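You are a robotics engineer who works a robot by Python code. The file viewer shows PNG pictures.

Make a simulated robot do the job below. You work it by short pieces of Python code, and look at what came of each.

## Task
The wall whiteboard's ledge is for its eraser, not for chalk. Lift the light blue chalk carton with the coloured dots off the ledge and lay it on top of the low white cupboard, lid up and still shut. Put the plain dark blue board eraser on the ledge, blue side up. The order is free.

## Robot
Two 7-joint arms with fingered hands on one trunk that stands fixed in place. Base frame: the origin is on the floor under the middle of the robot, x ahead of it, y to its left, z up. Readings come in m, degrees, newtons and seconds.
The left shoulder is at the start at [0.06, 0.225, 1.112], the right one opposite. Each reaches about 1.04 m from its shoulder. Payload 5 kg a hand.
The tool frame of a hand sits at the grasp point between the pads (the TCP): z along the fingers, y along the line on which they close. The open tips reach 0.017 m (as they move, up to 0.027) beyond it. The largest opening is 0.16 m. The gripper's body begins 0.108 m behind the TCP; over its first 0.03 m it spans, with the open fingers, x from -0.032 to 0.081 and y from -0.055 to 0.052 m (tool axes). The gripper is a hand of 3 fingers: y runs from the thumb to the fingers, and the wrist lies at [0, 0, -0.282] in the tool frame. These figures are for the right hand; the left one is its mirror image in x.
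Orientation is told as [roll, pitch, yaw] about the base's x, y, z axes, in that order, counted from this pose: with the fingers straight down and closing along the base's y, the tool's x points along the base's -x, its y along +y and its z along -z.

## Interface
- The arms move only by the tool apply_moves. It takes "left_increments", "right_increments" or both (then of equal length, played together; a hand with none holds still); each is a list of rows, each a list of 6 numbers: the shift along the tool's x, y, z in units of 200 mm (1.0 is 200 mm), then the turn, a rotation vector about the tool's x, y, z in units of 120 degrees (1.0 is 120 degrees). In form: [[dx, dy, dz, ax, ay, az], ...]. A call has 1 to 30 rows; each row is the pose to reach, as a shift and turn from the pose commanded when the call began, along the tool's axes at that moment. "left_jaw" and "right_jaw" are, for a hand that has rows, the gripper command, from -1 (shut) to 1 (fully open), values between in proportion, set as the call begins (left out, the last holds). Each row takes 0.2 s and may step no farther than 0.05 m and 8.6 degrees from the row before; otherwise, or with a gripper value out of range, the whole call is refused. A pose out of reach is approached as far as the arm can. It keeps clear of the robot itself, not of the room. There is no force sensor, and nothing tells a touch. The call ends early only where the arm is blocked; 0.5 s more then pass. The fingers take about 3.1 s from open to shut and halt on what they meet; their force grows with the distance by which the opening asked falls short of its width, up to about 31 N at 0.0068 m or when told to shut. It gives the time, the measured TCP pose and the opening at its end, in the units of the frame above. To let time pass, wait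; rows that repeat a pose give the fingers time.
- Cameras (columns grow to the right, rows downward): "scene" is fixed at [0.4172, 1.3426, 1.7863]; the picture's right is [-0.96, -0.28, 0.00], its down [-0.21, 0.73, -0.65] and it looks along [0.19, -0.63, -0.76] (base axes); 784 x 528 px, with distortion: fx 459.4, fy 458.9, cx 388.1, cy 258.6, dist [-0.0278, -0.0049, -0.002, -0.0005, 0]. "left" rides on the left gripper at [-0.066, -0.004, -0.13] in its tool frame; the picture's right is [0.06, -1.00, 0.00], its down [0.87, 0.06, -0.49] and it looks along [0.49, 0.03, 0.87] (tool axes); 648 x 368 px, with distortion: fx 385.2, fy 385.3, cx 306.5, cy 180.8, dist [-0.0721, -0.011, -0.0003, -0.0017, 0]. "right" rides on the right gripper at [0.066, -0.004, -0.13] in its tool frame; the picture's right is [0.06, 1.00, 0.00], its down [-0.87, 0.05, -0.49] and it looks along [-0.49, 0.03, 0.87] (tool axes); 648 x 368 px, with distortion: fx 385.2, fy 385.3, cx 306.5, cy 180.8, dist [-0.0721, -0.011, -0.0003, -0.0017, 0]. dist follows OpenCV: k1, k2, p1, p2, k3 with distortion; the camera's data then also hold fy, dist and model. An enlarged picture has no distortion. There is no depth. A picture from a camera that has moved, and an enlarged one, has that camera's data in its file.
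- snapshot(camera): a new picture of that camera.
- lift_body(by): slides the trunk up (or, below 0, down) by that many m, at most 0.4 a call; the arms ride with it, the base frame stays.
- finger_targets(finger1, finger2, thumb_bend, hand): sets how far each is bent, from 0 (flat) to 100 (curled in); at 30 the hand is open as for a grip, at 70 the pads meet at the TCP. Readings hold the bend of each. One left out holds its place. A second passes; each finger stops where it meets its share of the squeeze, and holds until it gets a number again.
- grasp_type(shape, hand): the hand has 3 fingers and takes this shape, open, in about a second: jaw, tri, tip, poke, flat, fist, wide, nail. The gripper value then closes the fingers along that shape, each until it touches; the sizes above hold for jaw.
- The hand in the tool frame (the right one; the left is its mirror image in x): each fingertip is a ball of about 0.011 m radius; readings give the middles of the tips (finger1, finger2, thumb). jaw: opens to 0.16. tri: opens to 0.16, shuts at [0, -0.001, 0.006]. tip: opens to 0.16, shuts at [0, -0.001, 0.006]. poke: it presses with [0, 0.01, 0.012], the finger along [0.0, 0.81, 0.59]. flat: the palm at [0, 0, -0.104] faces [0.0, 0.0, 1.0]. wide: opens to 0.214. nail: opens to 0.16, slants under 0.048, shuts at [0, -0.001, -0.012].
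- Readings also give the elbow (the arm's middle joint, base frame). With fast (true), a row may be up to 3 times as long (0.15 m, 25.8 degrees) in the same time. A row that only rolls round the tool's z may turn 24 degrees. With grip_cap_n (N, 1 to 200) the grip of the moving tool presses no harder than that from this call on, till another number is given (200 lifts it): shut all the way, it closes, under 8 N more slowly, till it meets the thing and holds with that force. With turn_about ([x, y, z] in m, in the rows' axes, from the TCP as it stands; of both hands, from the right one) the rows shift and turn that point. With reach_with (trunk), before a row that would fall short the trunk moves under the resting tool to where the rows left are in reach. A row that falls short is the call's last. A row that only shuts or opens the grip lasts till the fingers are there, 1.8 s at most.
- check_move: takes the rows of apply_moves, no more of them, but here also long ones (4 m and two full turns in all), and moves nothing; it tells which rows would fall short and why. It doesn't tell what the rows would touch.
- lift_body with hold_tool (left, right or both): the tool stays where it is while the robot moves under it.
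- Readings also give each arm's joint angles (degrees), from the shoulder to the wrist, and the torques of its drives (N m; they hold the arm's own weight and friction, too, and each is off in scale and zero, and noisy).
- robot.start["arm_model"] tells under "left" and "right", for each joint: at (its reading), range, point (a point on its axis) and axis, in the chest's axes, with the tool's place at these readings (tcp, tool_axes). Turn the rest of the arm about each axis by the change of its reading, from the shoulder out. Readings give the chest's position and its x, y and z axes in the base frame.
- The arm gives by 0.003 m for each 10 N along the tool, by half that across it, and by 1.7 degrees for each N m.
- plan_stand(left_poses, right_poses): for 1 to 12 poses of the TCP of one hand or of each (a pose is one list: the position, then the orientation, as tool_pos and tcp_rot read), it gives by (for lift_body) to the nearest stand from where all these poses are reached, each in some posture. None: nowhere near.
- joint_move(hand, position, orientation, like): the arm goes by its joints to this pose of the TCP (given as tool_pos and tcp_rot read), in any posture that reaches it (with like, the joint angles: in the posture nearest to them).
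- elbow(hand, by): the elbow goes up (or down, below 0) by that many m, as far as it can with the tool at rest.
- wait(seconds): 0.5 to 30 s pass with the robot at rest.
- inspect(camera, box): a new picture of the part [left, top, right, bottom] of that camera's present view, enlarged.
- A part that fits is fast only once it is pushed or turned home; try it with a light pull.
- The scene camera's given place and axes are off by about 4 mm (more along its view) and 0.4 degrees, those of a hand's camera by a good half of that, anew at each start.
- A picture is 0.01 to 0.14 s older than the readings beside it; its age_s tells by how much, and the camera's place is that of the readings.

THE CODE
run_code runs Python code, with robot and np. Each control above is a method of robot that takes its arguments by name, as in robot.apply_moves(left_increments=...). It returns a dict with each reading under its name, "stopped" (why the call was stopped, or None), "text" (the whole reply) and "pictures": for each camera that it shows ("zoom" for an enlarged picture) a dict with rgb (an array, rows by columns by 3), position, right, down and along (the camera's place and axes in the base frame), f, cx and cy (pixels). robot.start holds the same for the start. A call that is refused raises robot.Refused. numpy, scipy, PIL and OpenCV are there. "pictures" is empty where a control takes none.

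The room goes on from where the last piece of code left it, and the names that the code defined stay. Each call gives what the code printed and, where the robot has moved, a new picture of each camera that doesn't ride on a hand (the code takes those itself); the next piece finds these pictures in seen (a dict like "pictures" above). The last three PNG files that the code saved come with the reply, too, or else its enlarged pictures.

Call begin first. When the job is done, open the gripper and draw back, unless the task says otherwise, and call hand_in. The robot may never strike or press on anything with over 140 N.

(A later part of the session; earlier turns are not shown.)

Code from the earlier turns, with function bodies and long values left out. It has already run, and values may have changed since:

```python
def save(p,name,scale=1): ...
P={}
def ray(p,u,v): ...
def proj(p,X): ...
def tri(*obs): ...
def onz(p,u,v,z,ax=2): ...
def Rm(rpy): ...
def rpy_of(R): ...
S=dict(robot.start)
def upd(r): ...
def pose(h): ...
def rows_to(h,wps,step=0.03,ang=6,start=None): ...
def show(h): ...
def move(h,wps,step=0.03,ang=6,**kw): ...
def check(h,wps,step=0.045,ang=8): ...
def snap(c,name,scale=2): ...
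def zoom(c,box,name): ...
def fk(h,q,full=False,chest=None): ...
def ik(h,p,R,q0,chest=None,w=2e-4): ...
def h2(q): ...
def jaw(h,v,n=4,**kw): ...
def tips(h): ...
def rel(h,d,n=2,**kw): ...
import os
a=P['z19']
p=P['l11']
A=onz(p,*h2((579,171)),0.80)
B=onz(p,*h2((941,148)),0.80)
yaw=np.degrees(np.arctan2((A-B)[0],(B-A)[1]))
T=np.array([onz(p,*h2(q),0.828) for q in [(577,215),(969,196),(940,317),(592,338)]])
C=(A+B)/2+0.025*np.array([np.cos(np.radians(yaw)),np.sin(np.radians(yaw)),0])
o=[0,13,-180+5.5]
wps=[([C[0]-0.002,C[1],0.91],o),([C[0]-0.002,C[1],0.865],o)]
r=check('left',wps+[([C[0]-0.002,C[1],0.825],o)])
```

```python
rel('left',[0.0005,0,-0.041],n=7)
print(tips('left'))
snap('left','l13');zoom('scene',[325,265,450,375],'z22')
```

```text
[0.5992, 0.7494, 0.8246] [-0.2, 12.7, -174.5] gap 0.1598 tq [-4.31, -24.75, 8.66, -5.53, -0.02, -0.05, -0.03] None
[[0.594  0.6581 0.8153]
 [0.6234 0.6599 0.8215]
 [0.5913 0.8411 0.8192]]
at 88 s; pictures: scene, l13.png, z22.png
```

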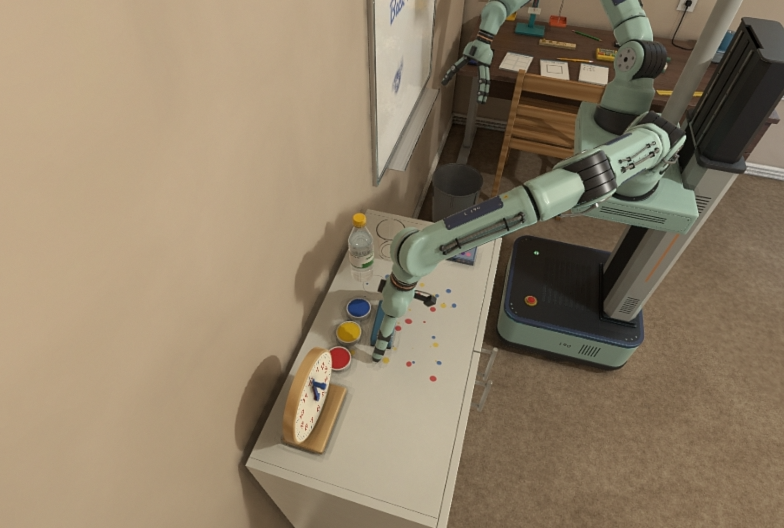

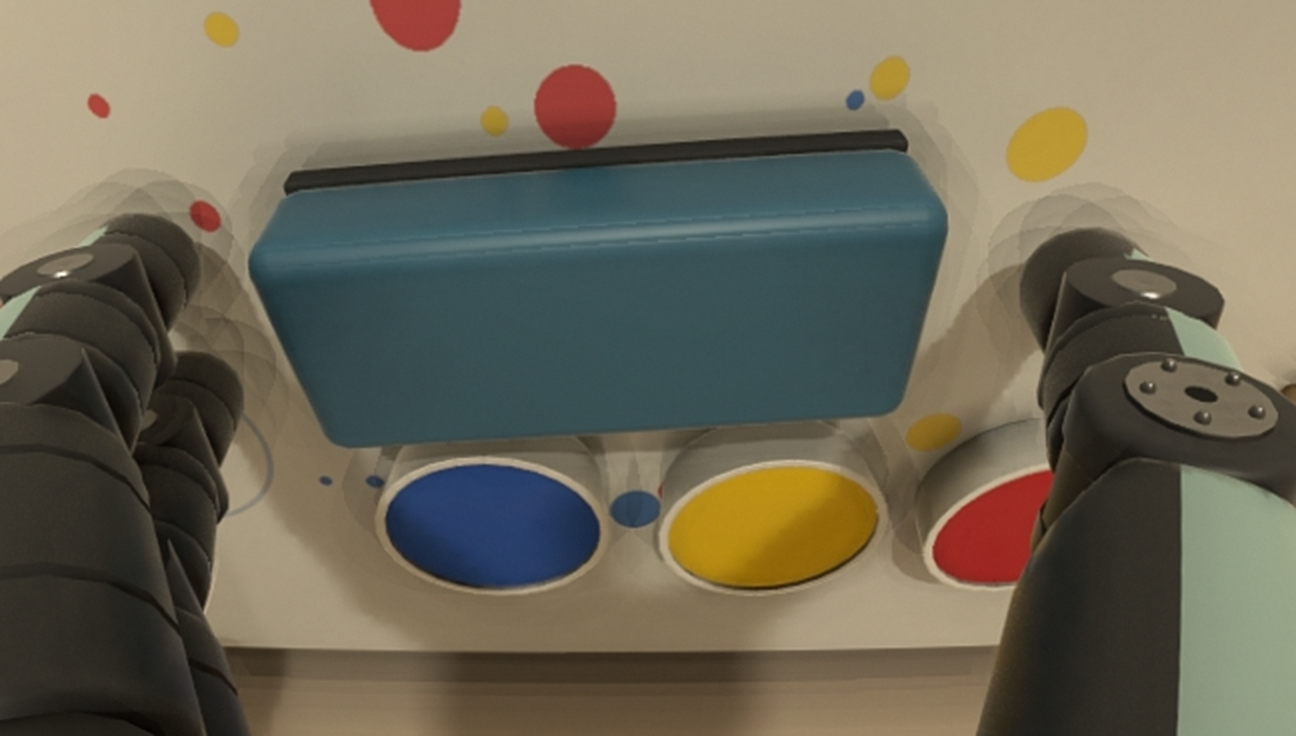

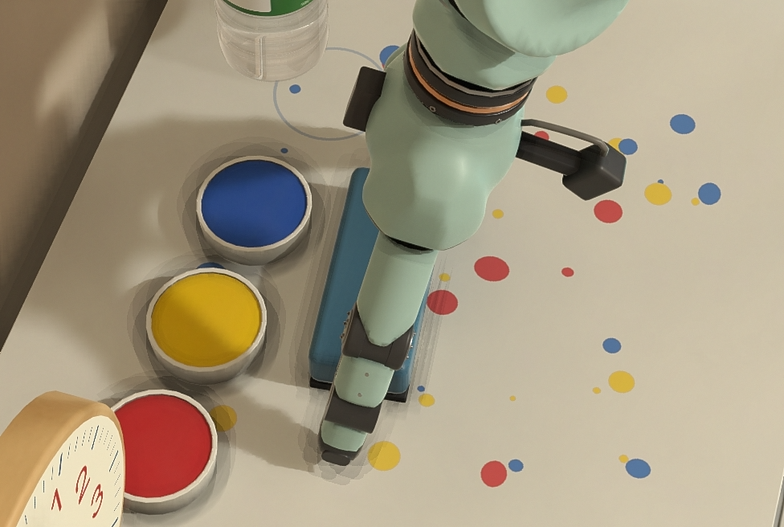

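```python
jaw('left',-1.0,n=8,grip_cap_n=10)
show('left');G=pose('left')
snap('left','l14')
if 0.108<S['left_finger_gap']<0.125:
    rel('left',[-0.002,0,0.022],n=5)
    snap('left','l15');zoom('scene',[325,265,450,375],'z23')
```

```text
left gap 0.1174 [[-0.0145, 0.0684, 0.0066], [0.0153, 0.0678, 0.0066], [-0.0005, -0.072, 0.005]] [41.0, 41.0, 41.0] None
left t 91.4 pos [0.5994, 0.7495, 0.8243] rot [-0.2, 12.7, -174.5] gap 0.1174 q [59.4, 53.6, 31.9, 55.3, -56.2, 64.5, -131.8] elbow [0.2537, 0.5663, 1.2134] stopped None
[0.6001, 0.749, 0.8479] [-0.2, 12.7, -174.5] gap 0.1174 tq [-3.76, -24.75, 9.02, -5.71, 0.07, -0.08, 0.01] None
at 93 s; pictures: scene, l14.png, l15.png, z23.png
```

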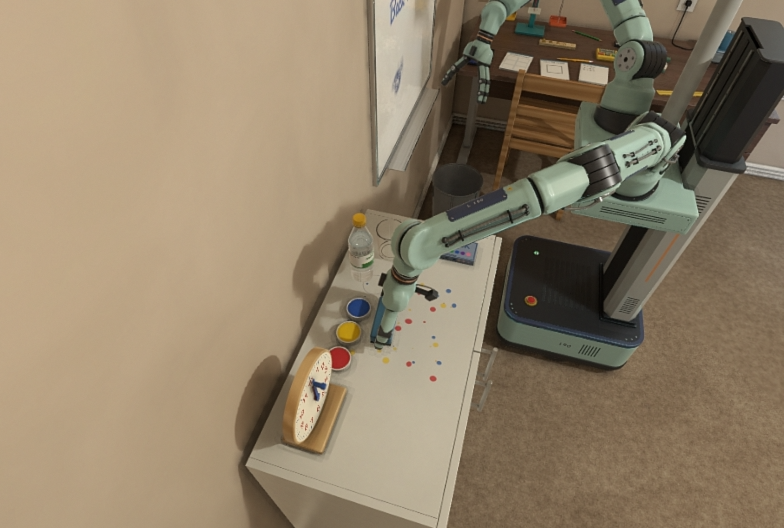

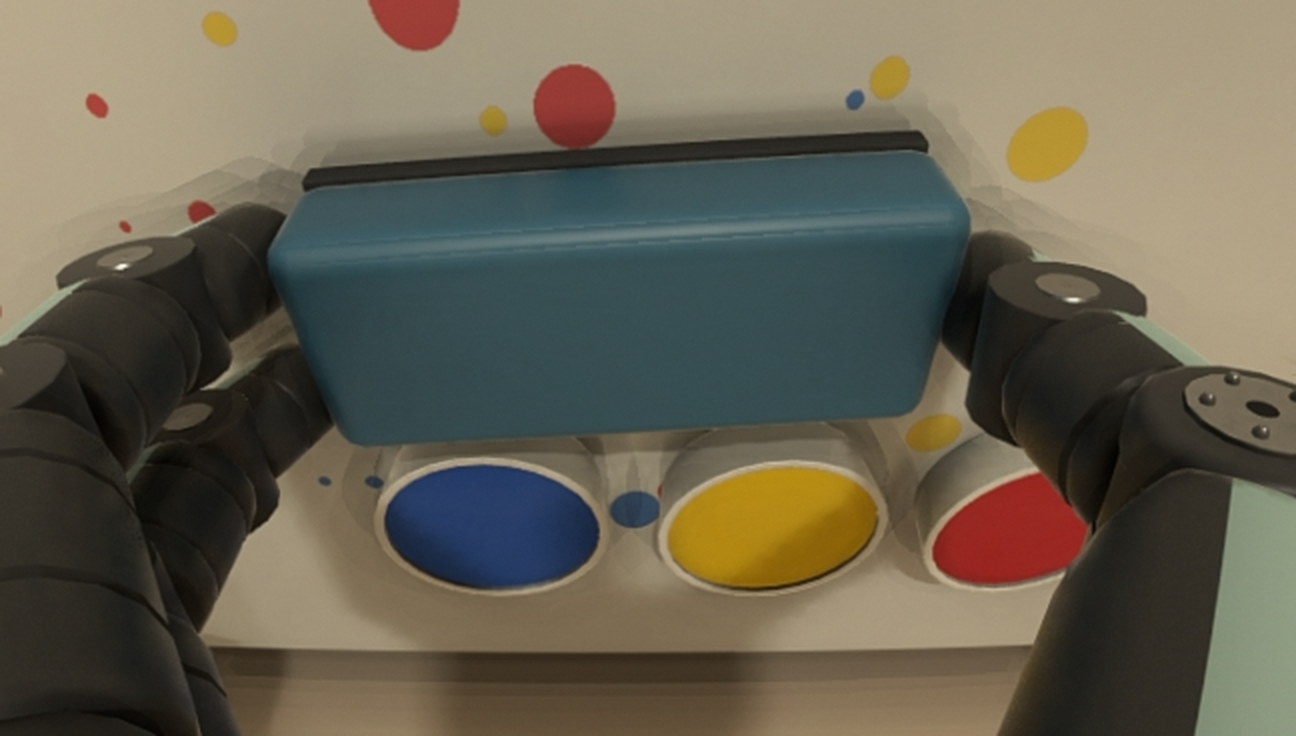

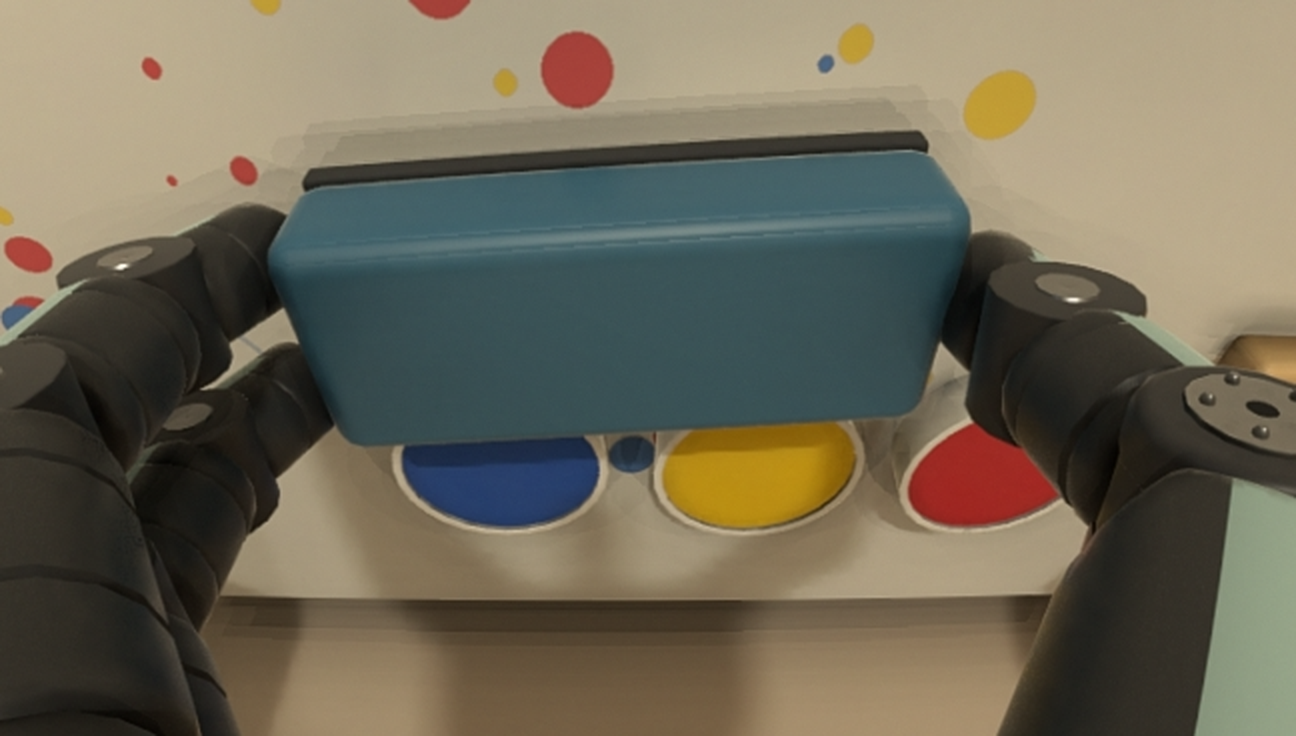

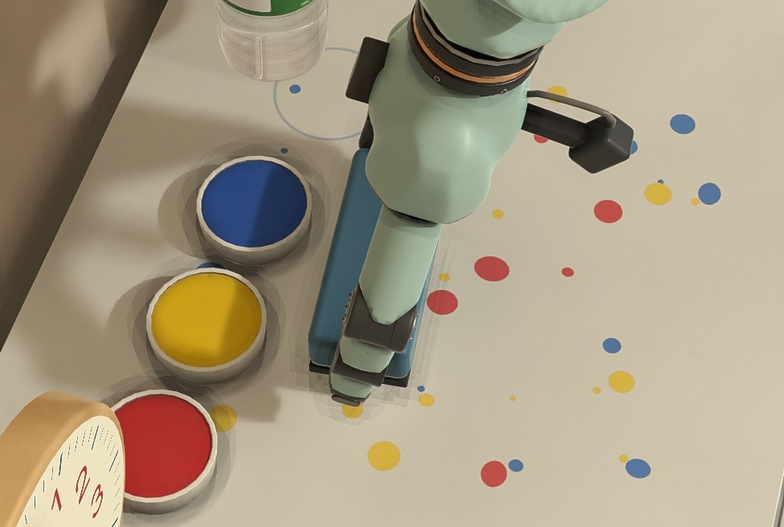

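```python
p=P['l14']
A=onz(p,*h2((306,170)),0.80);B=onz(p,*h2((922,130)),0.80);yaw=np.degrees(np.arctan2((A-B)[0],(B-A)[1]));print(A,B,yaw)
ex=np.array([np.cos(np.radians(yaw)),np.sin(np.radians(yaw)),0])
EC=np.array([A,B,B+0.05*ex,A+0.05*ex]);ET=(EC-G[0])@G[1]
def eraser(pp=None):
    p,R=pose('left') if pp is None else pp;return (ET@R.T+p).round(4)
print(eraser((np.array([0.747,0,0.817]),Rm([-0.2,12.7,-180.3]))))
o=[-0.2,12.7,-180.3]
w1=[([0.585,0.75,0.92],[-0.2,12.7,-174.5]),([0.51,0.68,0.95],[-0.2,12.7,-176]),([0.50,0.50,0.95],o)]
w2=[([0.52,0.25,0.95],o),([0.67,0.0,0.89],o)]
r=check('left',w1+w2+[([0.747,0,0.86],o),([0.747,0,0.815],o)])
if 'every row' in r['text']:
    move('left',w1,step=0.016)
    move('left',w2,step=0.02)
    snap('left','l16');snap('right','r12')
```

```text
[0.5827 0.6886 0.8   ] [0.5705 0.8098 0.8   ] 5.748035236082939
[[ 0.7242 -0.0589  0.7927]
 [ 0.7243  0.0629  0.7927]
 [ 0.7743  0.0629  0.7927]
 [ 0.7742 -0.0589  0.7927]]
every row is in reach
left fingertips at the last pose, as now bent (base frame): [[0.735, -0.068, 0.805], [0.764, -0.068, 0.812], [0.749, 0.072, 0.811]]
left t 98.0 pos [0.4991, 0.4988, 0.9496] rot [-0.4, 13.0, 179.7] gap 0.1174 q [65.2, 16.8, 41.3, 114.1, -50.0, 43.8, -103.2] elbow [0.1454, 0.4655, 1.4252] stopped None
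left t 104.1 pos [0.6719, 0.0018, 0.8905] rot [0.0, 12.5, 179.8] gap 0.1174 q [-2.7, 56.0, 31.1, 88.4, -81.9, 65.5, -44.0] elbow [0.41, 0.2555, 1.3075] stopped None
at 104 s; pictures: scene, l16.png, r12.png
```

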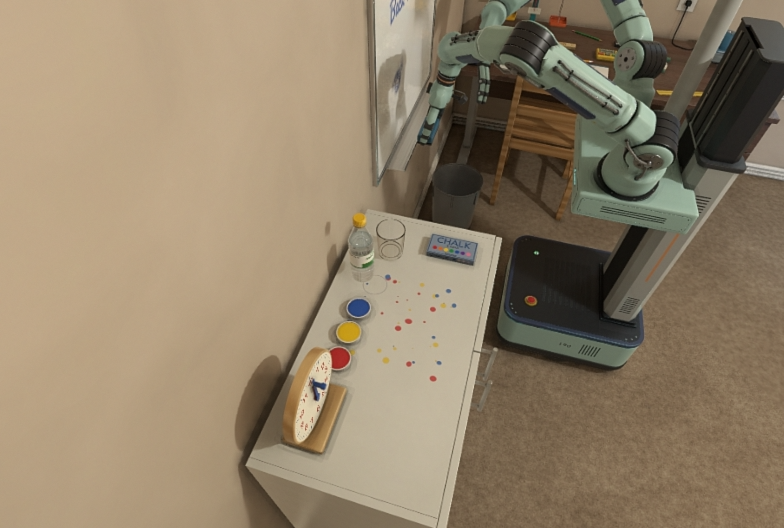

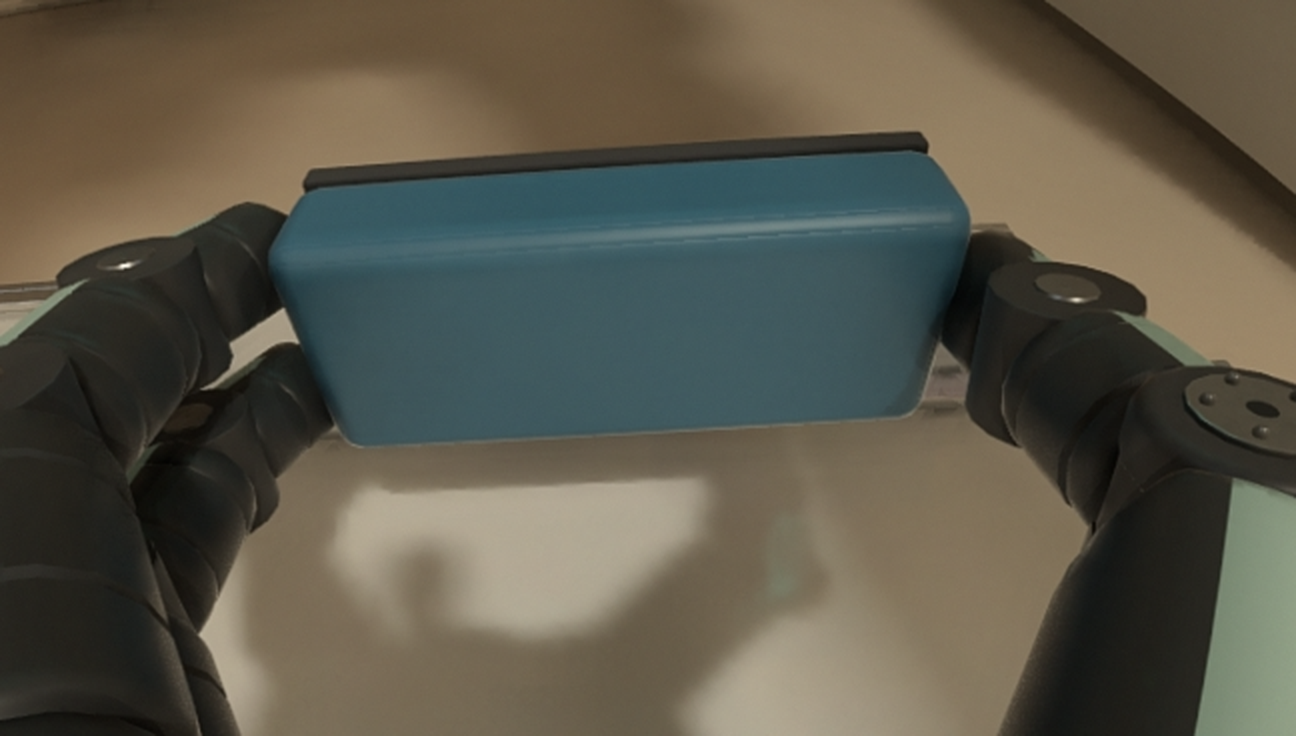

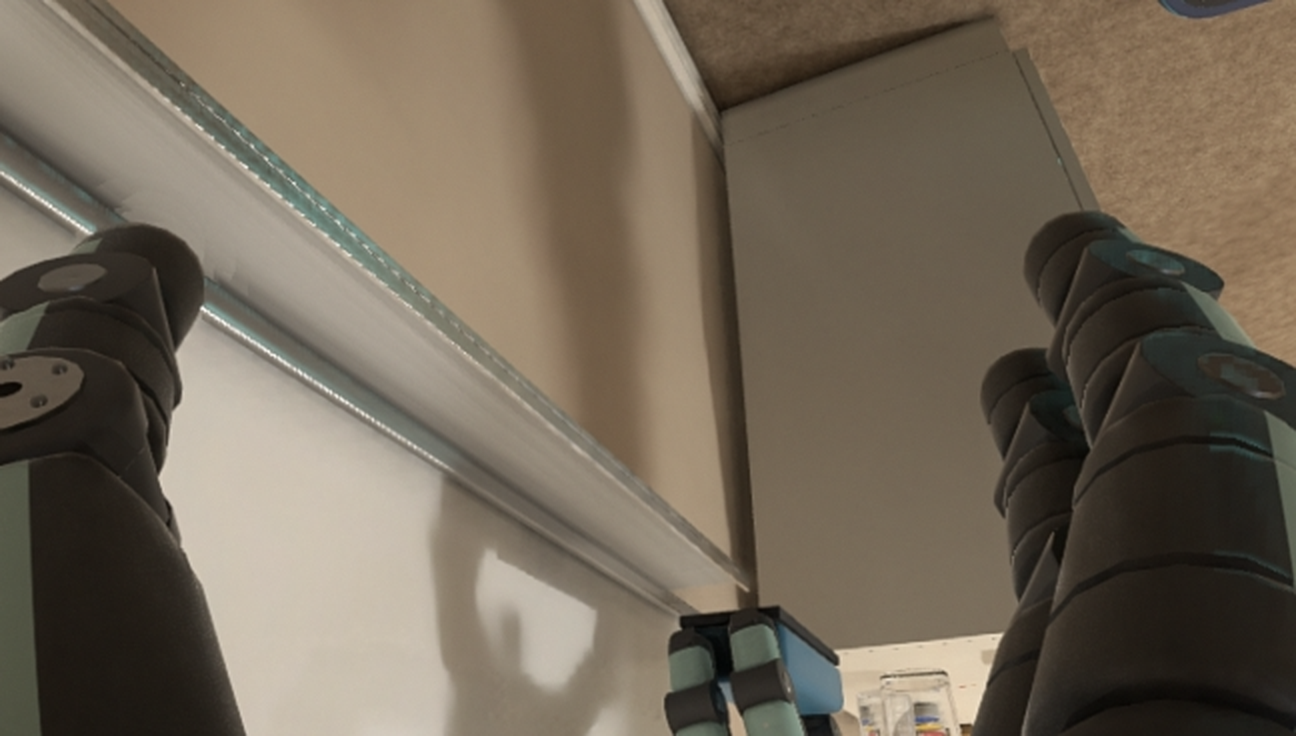

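```python
move('left',[([0.735,-0.005,0.855],o)],step=0.008)
print(eraser())
zoom('scene',[360,20,480,185],'z24')
snap('left','l17')
p=snap('right','r13');c=proj(p,[0.745,-0.03,0.82]);os.remove('r13.png')
zoom('right',[c[0]-100,c[1]-60,c[0]+100,min(368,c[1]+60)],'r13z')
```

```text
left t 106.6 pos [0.734, -0.0062, 0.8571] rot [0.1, 13.0, 179.8] gap 0.1174 q [-4.0, 65.1, 29.5, 73.3, -81.9, 67.2, -52.4] elbow [0.4339, 0.2282, 1.2586] stopped None
[[ 0.7114 -0.0652  0.833 ]
 [ 0.7114  0.0566  0.8324]
 [ 0.7614  0.0566  0.8326]
 [ 0.7614 -0.0653  0.8332]]
at 107 s; pictures: scene, z24.png, l17.png, r13z.png
```

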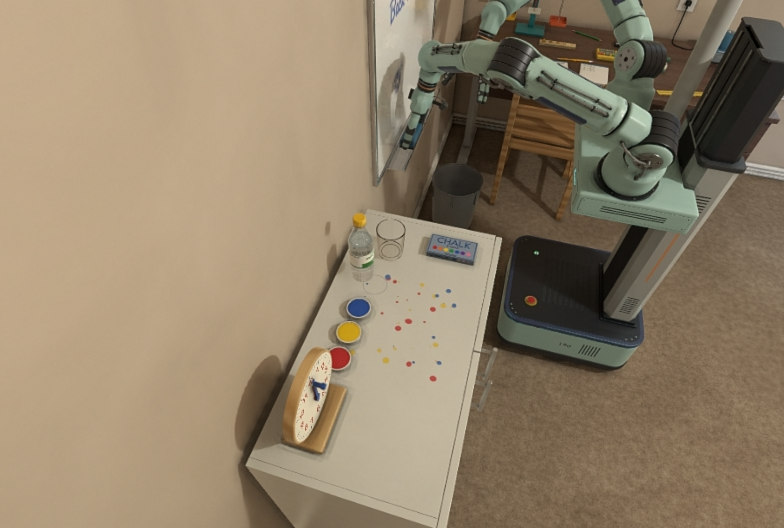

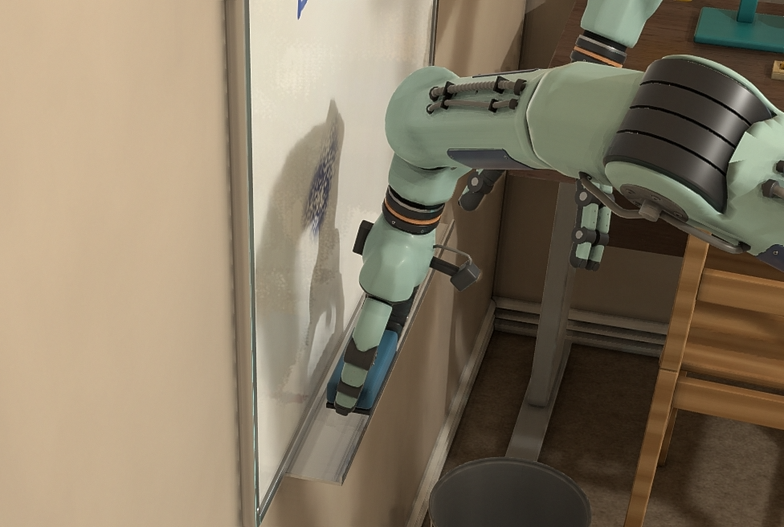

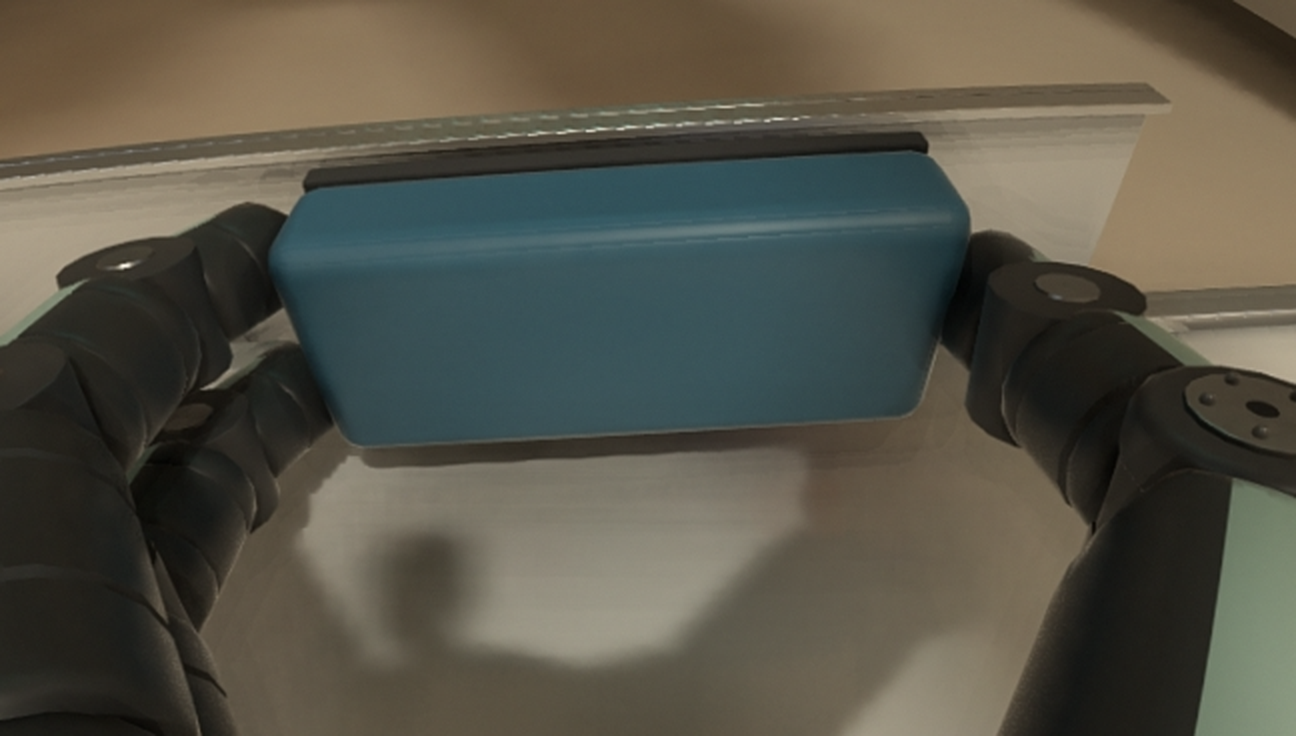

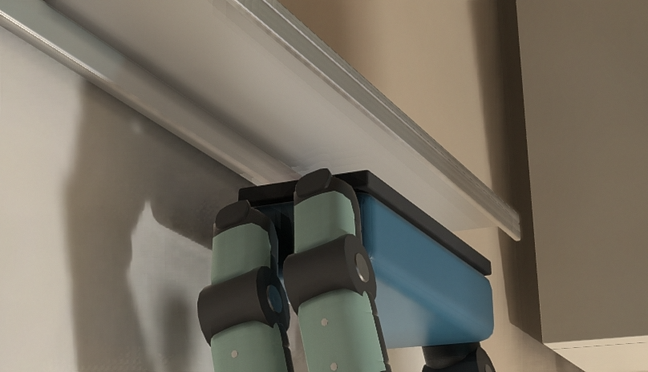

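```python
p=P['l17']
print('lip end top',tri((p,*h2((1170,103))),(P['r13z'],520,240),(P['z24'],342,481)))
print('lip end bottom',tri((p,*h2((1147,83))),(P['r13z'],518,211),(P['r1z'],505,108)))
print('lip inner',[onz(p,*h2(q),0.802) for q in [(1168,104),(600,133),(50,182)]])
print('frame',onz(p,*h2((1200,291)),0.79),onz(p,*h2((1200,328)),0.81))
print('black',onz(P['z24'],353,250,0.0,1),'wrist',onz(P['z24'],385,125,0.0,1))
print('eraser by right cam',onz(P['r13z'],367,171,-0.065,1),onz(P['r13z'],240,188,-0.065,1))
pp,_=pose('left')
move('left',[([0.7485,-0.005,0.845],o),([0.7485,-0.005,0.833],o)],step=0.005)
print(eraser())
zoom('scene',[375,100,445,180],'z25')
snap('left','l18')
p=robot.snapshot(camera='right')['pictures']['right'];c=proj(p,[0.745,-0.04,0.81])
zoom('right',[c[0]-80,c[1]-45,c[0]+80,min(368,c[1]+45)],'r14z')
```

```text
lip end top (array([0.7199, 0.1294, 0.8002]), [0.0006, 0.0019, 0.002])
lip end bottom (array([0.7216, 0.1307, 0.7865]), [0.0015, 0.0008, 0.0008])
lip inner [array([0.7195, 0.1283, 0.802 ]), array([ 0.7203, -0.0071,  0.802 ]), array([ 0.7209, -0.1442,  0.802 ])]
frame [0.7873 0.1738 0.79  ] [0.7846 0.1605 0.81  ]
black [0.7468 0.     0.9942] wrist [0.7196 0.     1.1293]
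eraser by right cam [ 0.7111 -0.065   0.8314] [ 0.7598 -0.065   0.8308]
left t 108.5 pos [0.7486, -0.004, 0.8313] rot [-0.5, 12.9, 179.7] gap 0.1174 q [-4.3, 68.7, 28.2, 68.7, -81.8, 66.8, -54.5] elbow [0.444, 0.2179, 1.236] stopped None
[[ 0.726  -0.0628  0.8066]
 [ 0.726   0.059   0.8072]
 [ 0.776   0.059   0.8074]
 [ 0.776  -0.0628  0.8068]]
at 109 s; pictures: scene, z25.png, l18.png, r14z.png
```

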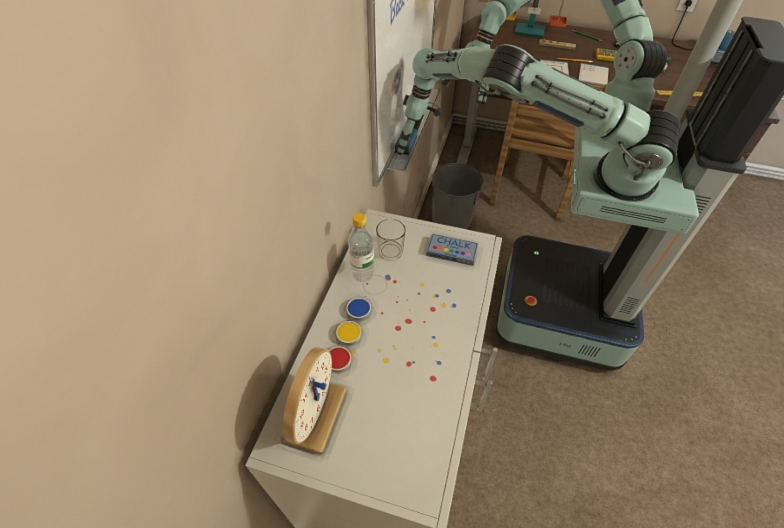

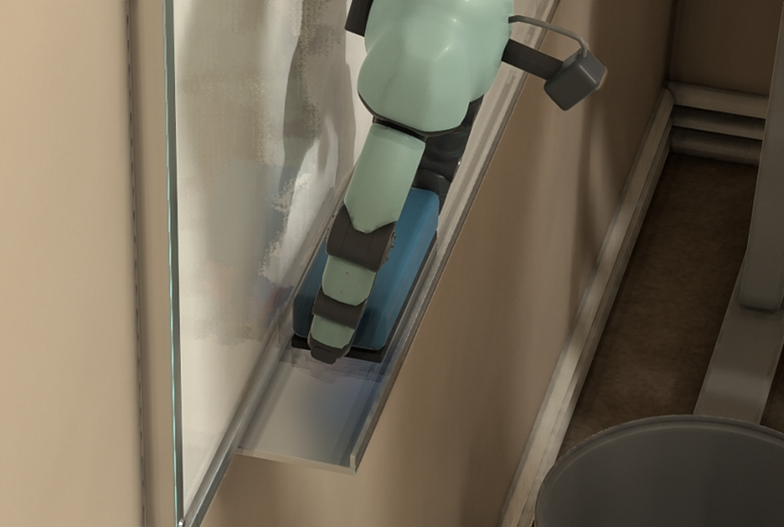

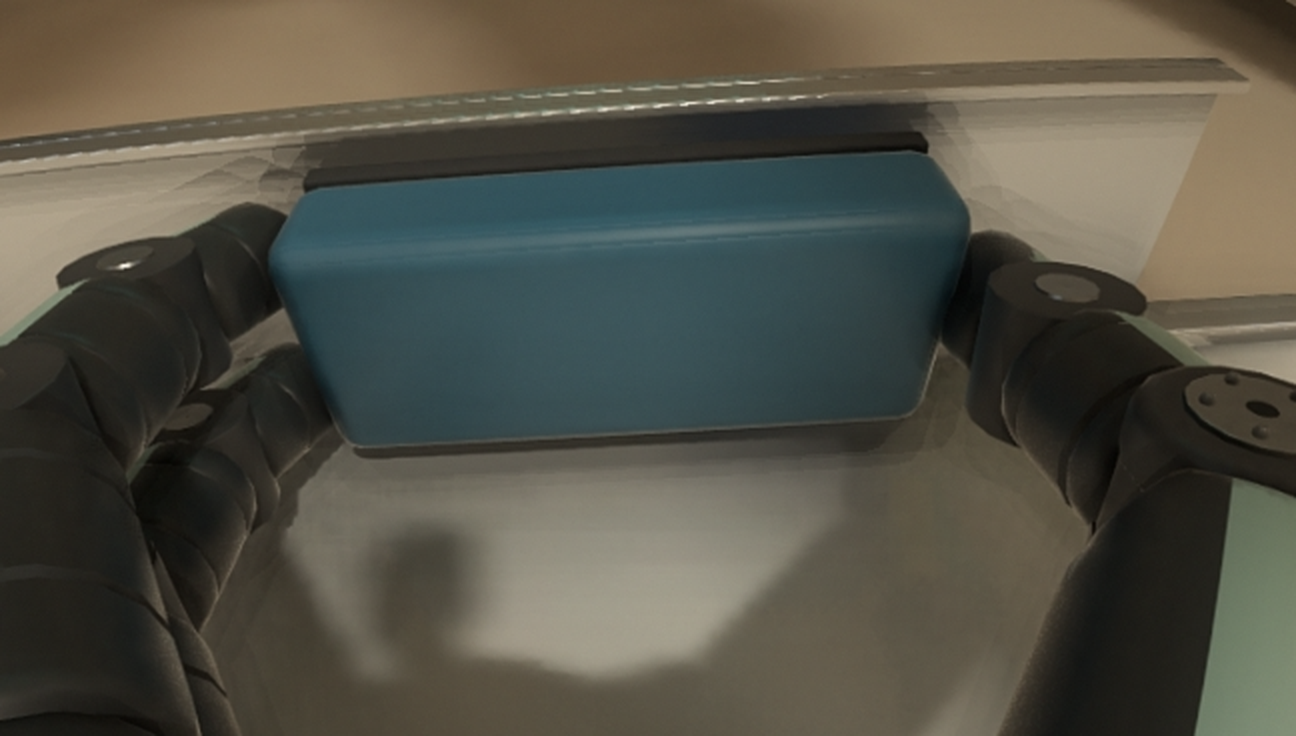

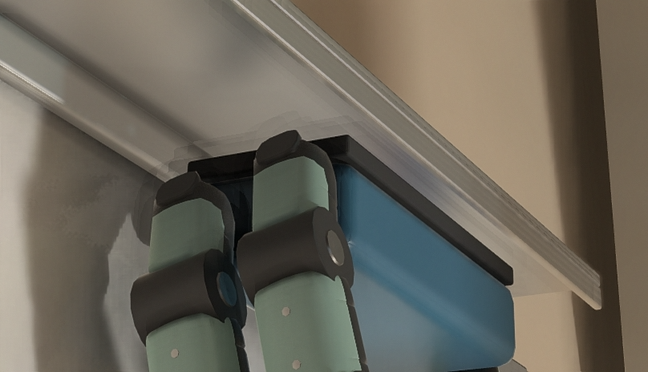

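```python
rel('left',[0.002,0,-0.006],n=3)
rel('left',[0,0,-0.003],n=2)
base=S['left_joint torques'][1]
for i in range(7):
    rel('left',[0,0,-0.0015],n=2)
    if S['left_joint torques'][1]-base>1.3: break
print(eraser())
zoom('scene',[375,100,445,180],'z26')
snap('left','l19')
zoom('right',[c[0]-80,c[1]-45,c[0]+80,min(368,c[1]+45)],'r15z')
```

```text
[0.7498, -0.0038, 0.8267] [-0.5, 12.9, 179.7] gap 0.1174 tq [-6.48, -23.51, 10.76, -4.84, -0.35, -0.33, 0.08] None
[0.7508, -0.0058, 0.8224] [-0.4, 12.3, 179.7] gap 0.1174 tq [-5.9, -23.84, 10.46, -4.83, -0.37, -0.26, 0.04] None
[0.7506, -0.0053, 0.8222] [-0.4, 12.4, 179.7] gap 0.1174 tq [-6.72, -22.89, 10.91, -4.78, -0.28, -0.32, 0.05] None
[0.7491, -0.004, 0.8199] [-0.4, 12.4, 179.7] gap 0.1174 tq [-6.48, -23.84, 11.35, -4.41, -0.3, -0.33, 0.04] None
[0.7498, -0.0039, 0.819] [-0.4, 12.4, 179.6] gap 0.1174 tq [-6.25, -22.58, 10.54, -4.6, -0.29, -0.28, 0.07] None
[0.7499, -0.004, 0.8185] [-0.3, 12.4, 179.7] gap 0.1172 tq [-6.22, -20.75, 9.34, -4.21, -0.24, -0.34, 0.05] None
[[ 0.727  -0.0629  0.7942]
 [ 0.7271  0.0589  0.7944]
 [ 0.7771  0.0589  0.7942]
 [ 0.777  -0.0629  0.794 ]]
at 113 s; pictures: scene, z26.png, l19.png, r15z.png
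```

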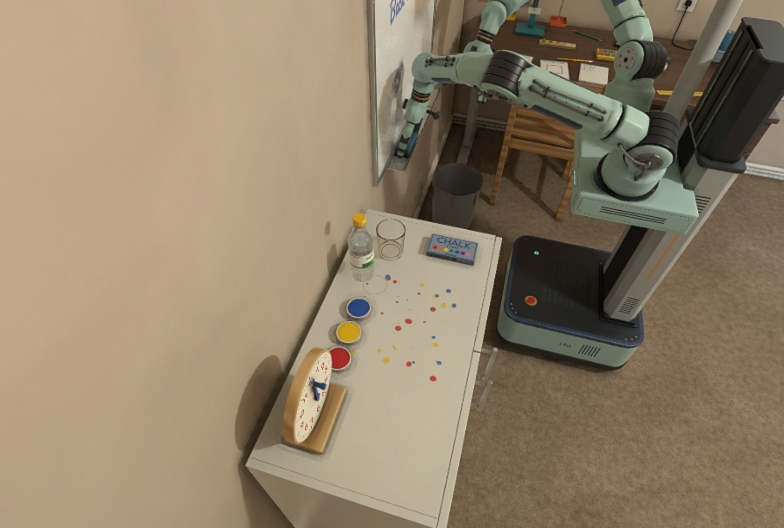

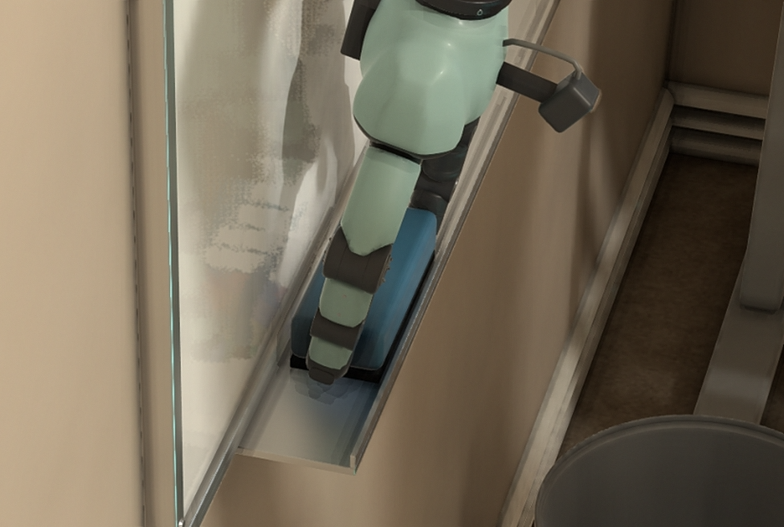

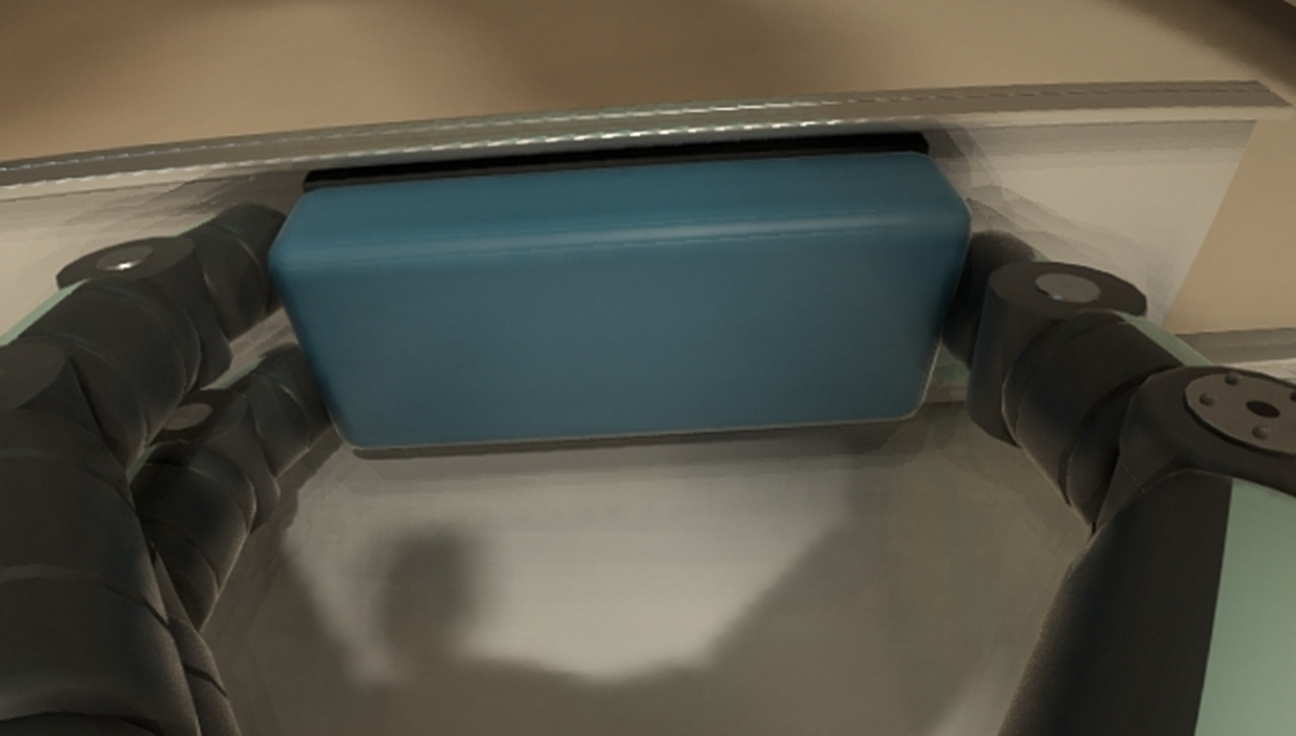

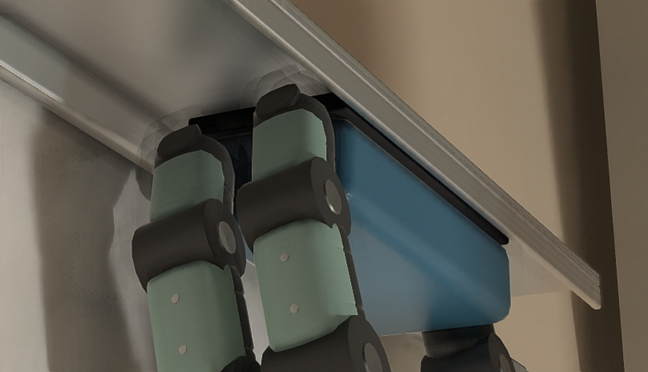

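```python
jaw('left',0.62,n=4)
jaw('left',1.0,n=5)
rel('left',[-0.008,0,0.055],n=8)
move('left',[([0.66,0.0,0.93],o)],step=0.015)
snap('left','l20')
move('left',[([0.50,0.12,1.0],o),([0.42,0.28,1.02],o)],step=0.025)
zoom('scene',[375,100,445,180],'z27')
zoom('right',[c[0]-80,c[1]-45,c[0]+80,min(368,c[1]+45)],'r16z')
```

```text
left gap 0.1302 [[-0.015, 0.0739, 0.0069], [0.0153, 0.0755, 0.0072], [0.0002, -0.0762, 0.0053]] [38.0, 38.0, 38.0] None
left gap 0.1601 [[-0.0149, 0.0908, 0.0083], [0.015, 0.0899, 0.0065], [0.0001, -0.0923, 0.0049]] [30.0, 30.0, 29.0] None
[0.7413, -0.0053, 0.8722] [-0.4, 12.3, 179.6] gap 0.1601 tq [-6.46, -22.55, 10.74, -5.2, -0.2, -0.11, -0.02] None
left t 120.2 pos [0.6613, 0.0015, 0.9274] rot [-0.4, 12.8, 179.7] gap 0.1601 q [-3.4, 52.3, 32.6, 89.8, -80.7, 68.7, -45.6] elbow [0.3939, 0.2608, 1.3329] stopped None
left t 124.1 pos [0.4193, 0.2787, 1.0199] rot [-0.1, 13.0, 179.7] gap 0.1601 q [37.4, -4.9, 37.9, 137.0, -39.7, 42.9, -81.6] elbow [0.0724, 0.345, 1.4966] stopped None
at 124 s; pictures: scene, l20.png, z27.png, r16z.png
```

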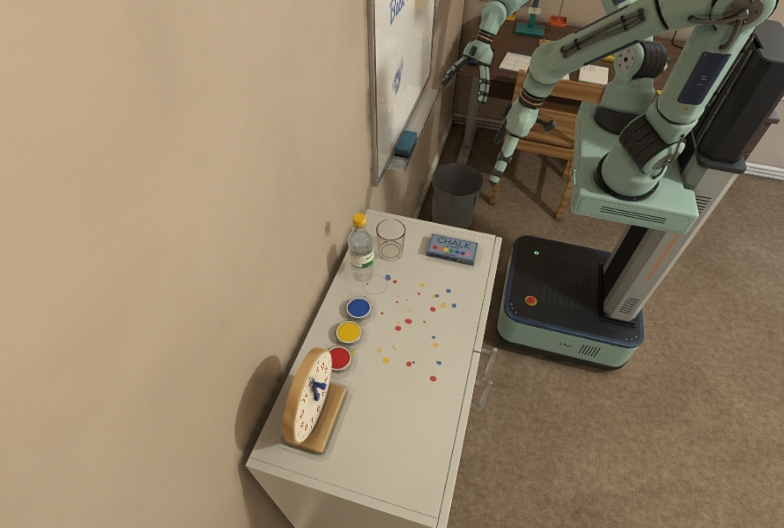

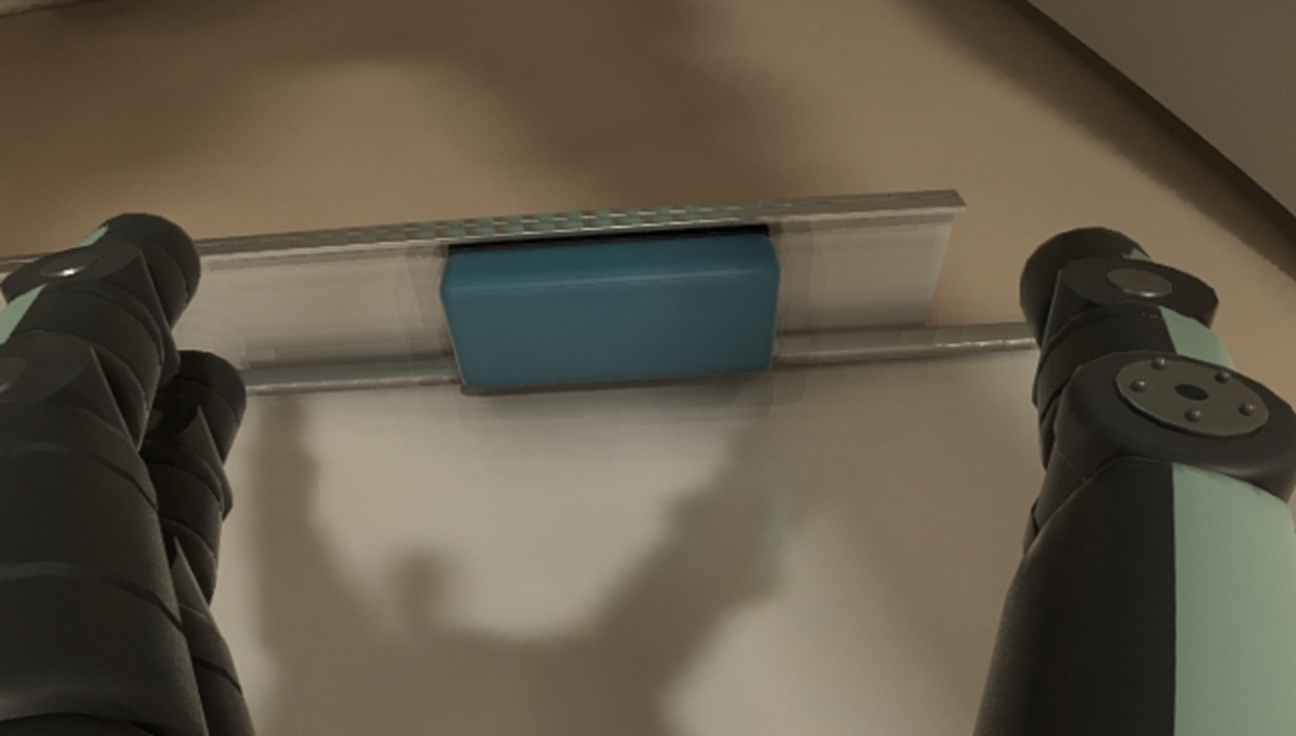

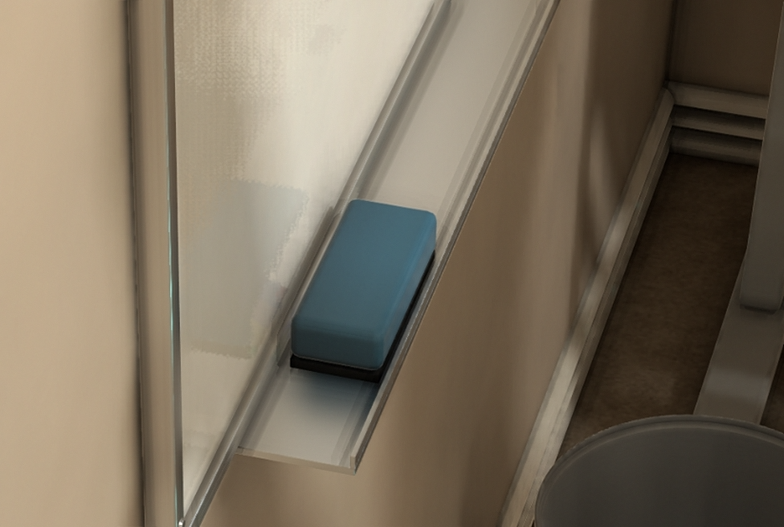

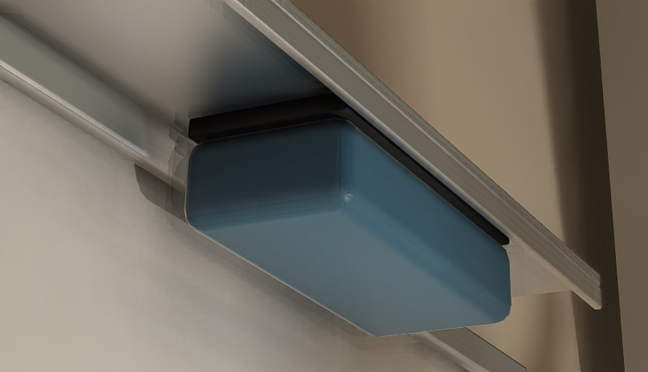

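```python
move('right',[([0.53,-0.28,0.98],[0,-20,45])],step=0.02)
upd(robot.wait(seconds=3))
zoom('scene',[415,215,500,280],'f1');zoom('scene',[230,180,520,528],'f2');zoom('scene',[375,100,445,180],'f3')
```

```text
right t 126.0 pos [0.5278, -0.2795, 0.9816] rot [-0.1, -20.3, 45.2] gap 0.159 q [47.0, 15.7, 42.6, 121.4, -35.9, 40.0, -135.2] elbow [0.1695, -0.4321, 1.4419] stopped None
at 129 s; pictures: scene, f1.png, f2.png, f3.png
```

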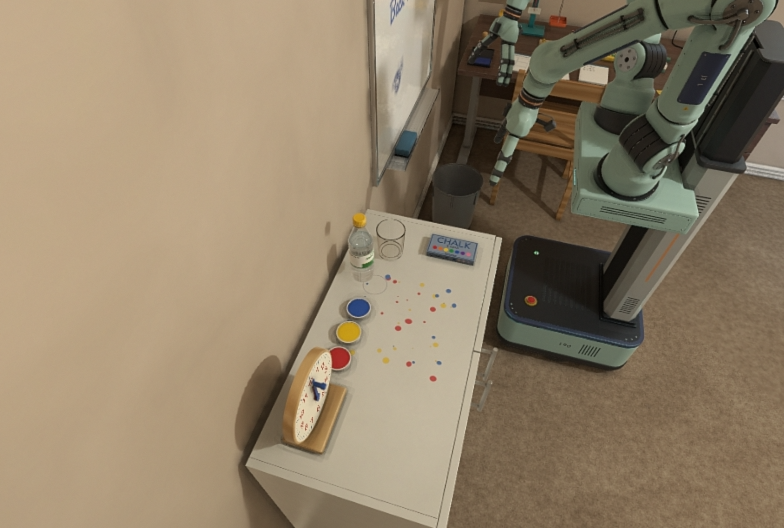

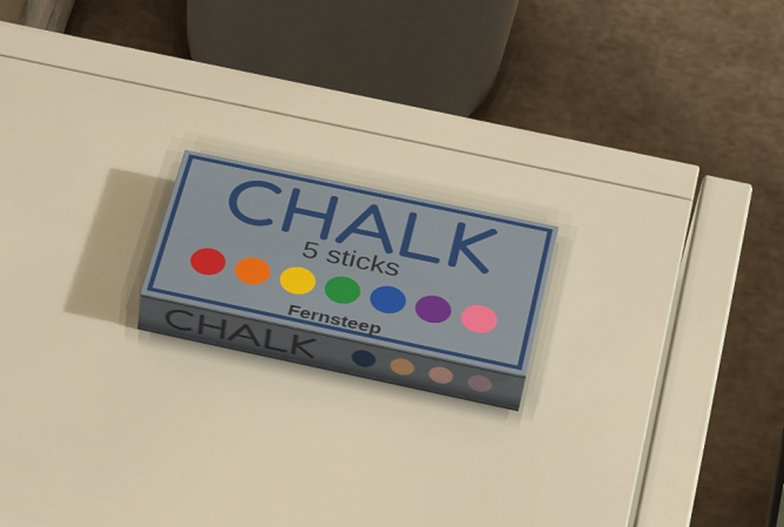

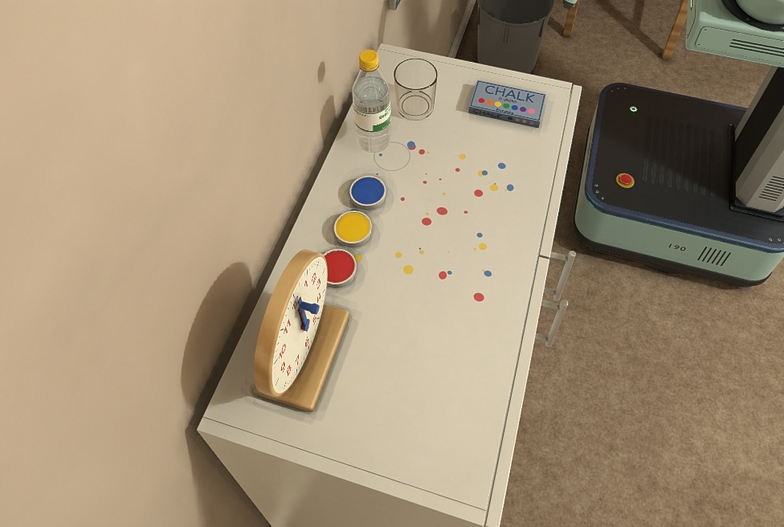

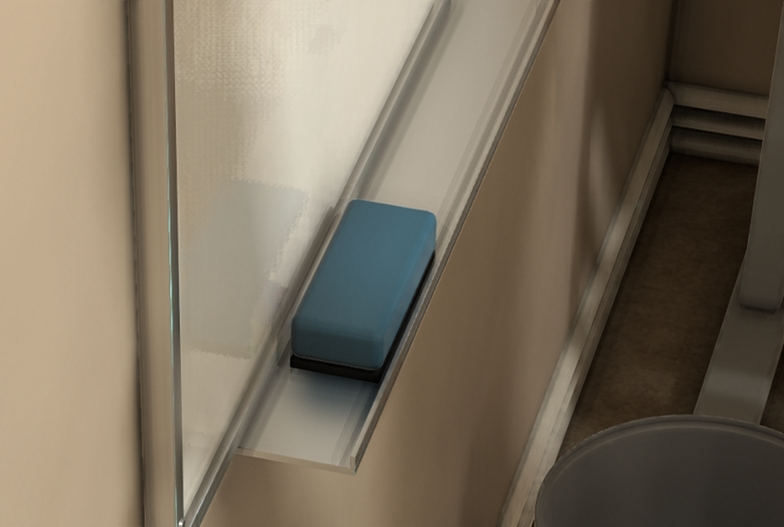

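Request:
hand_in()

```text
Handed in.
```

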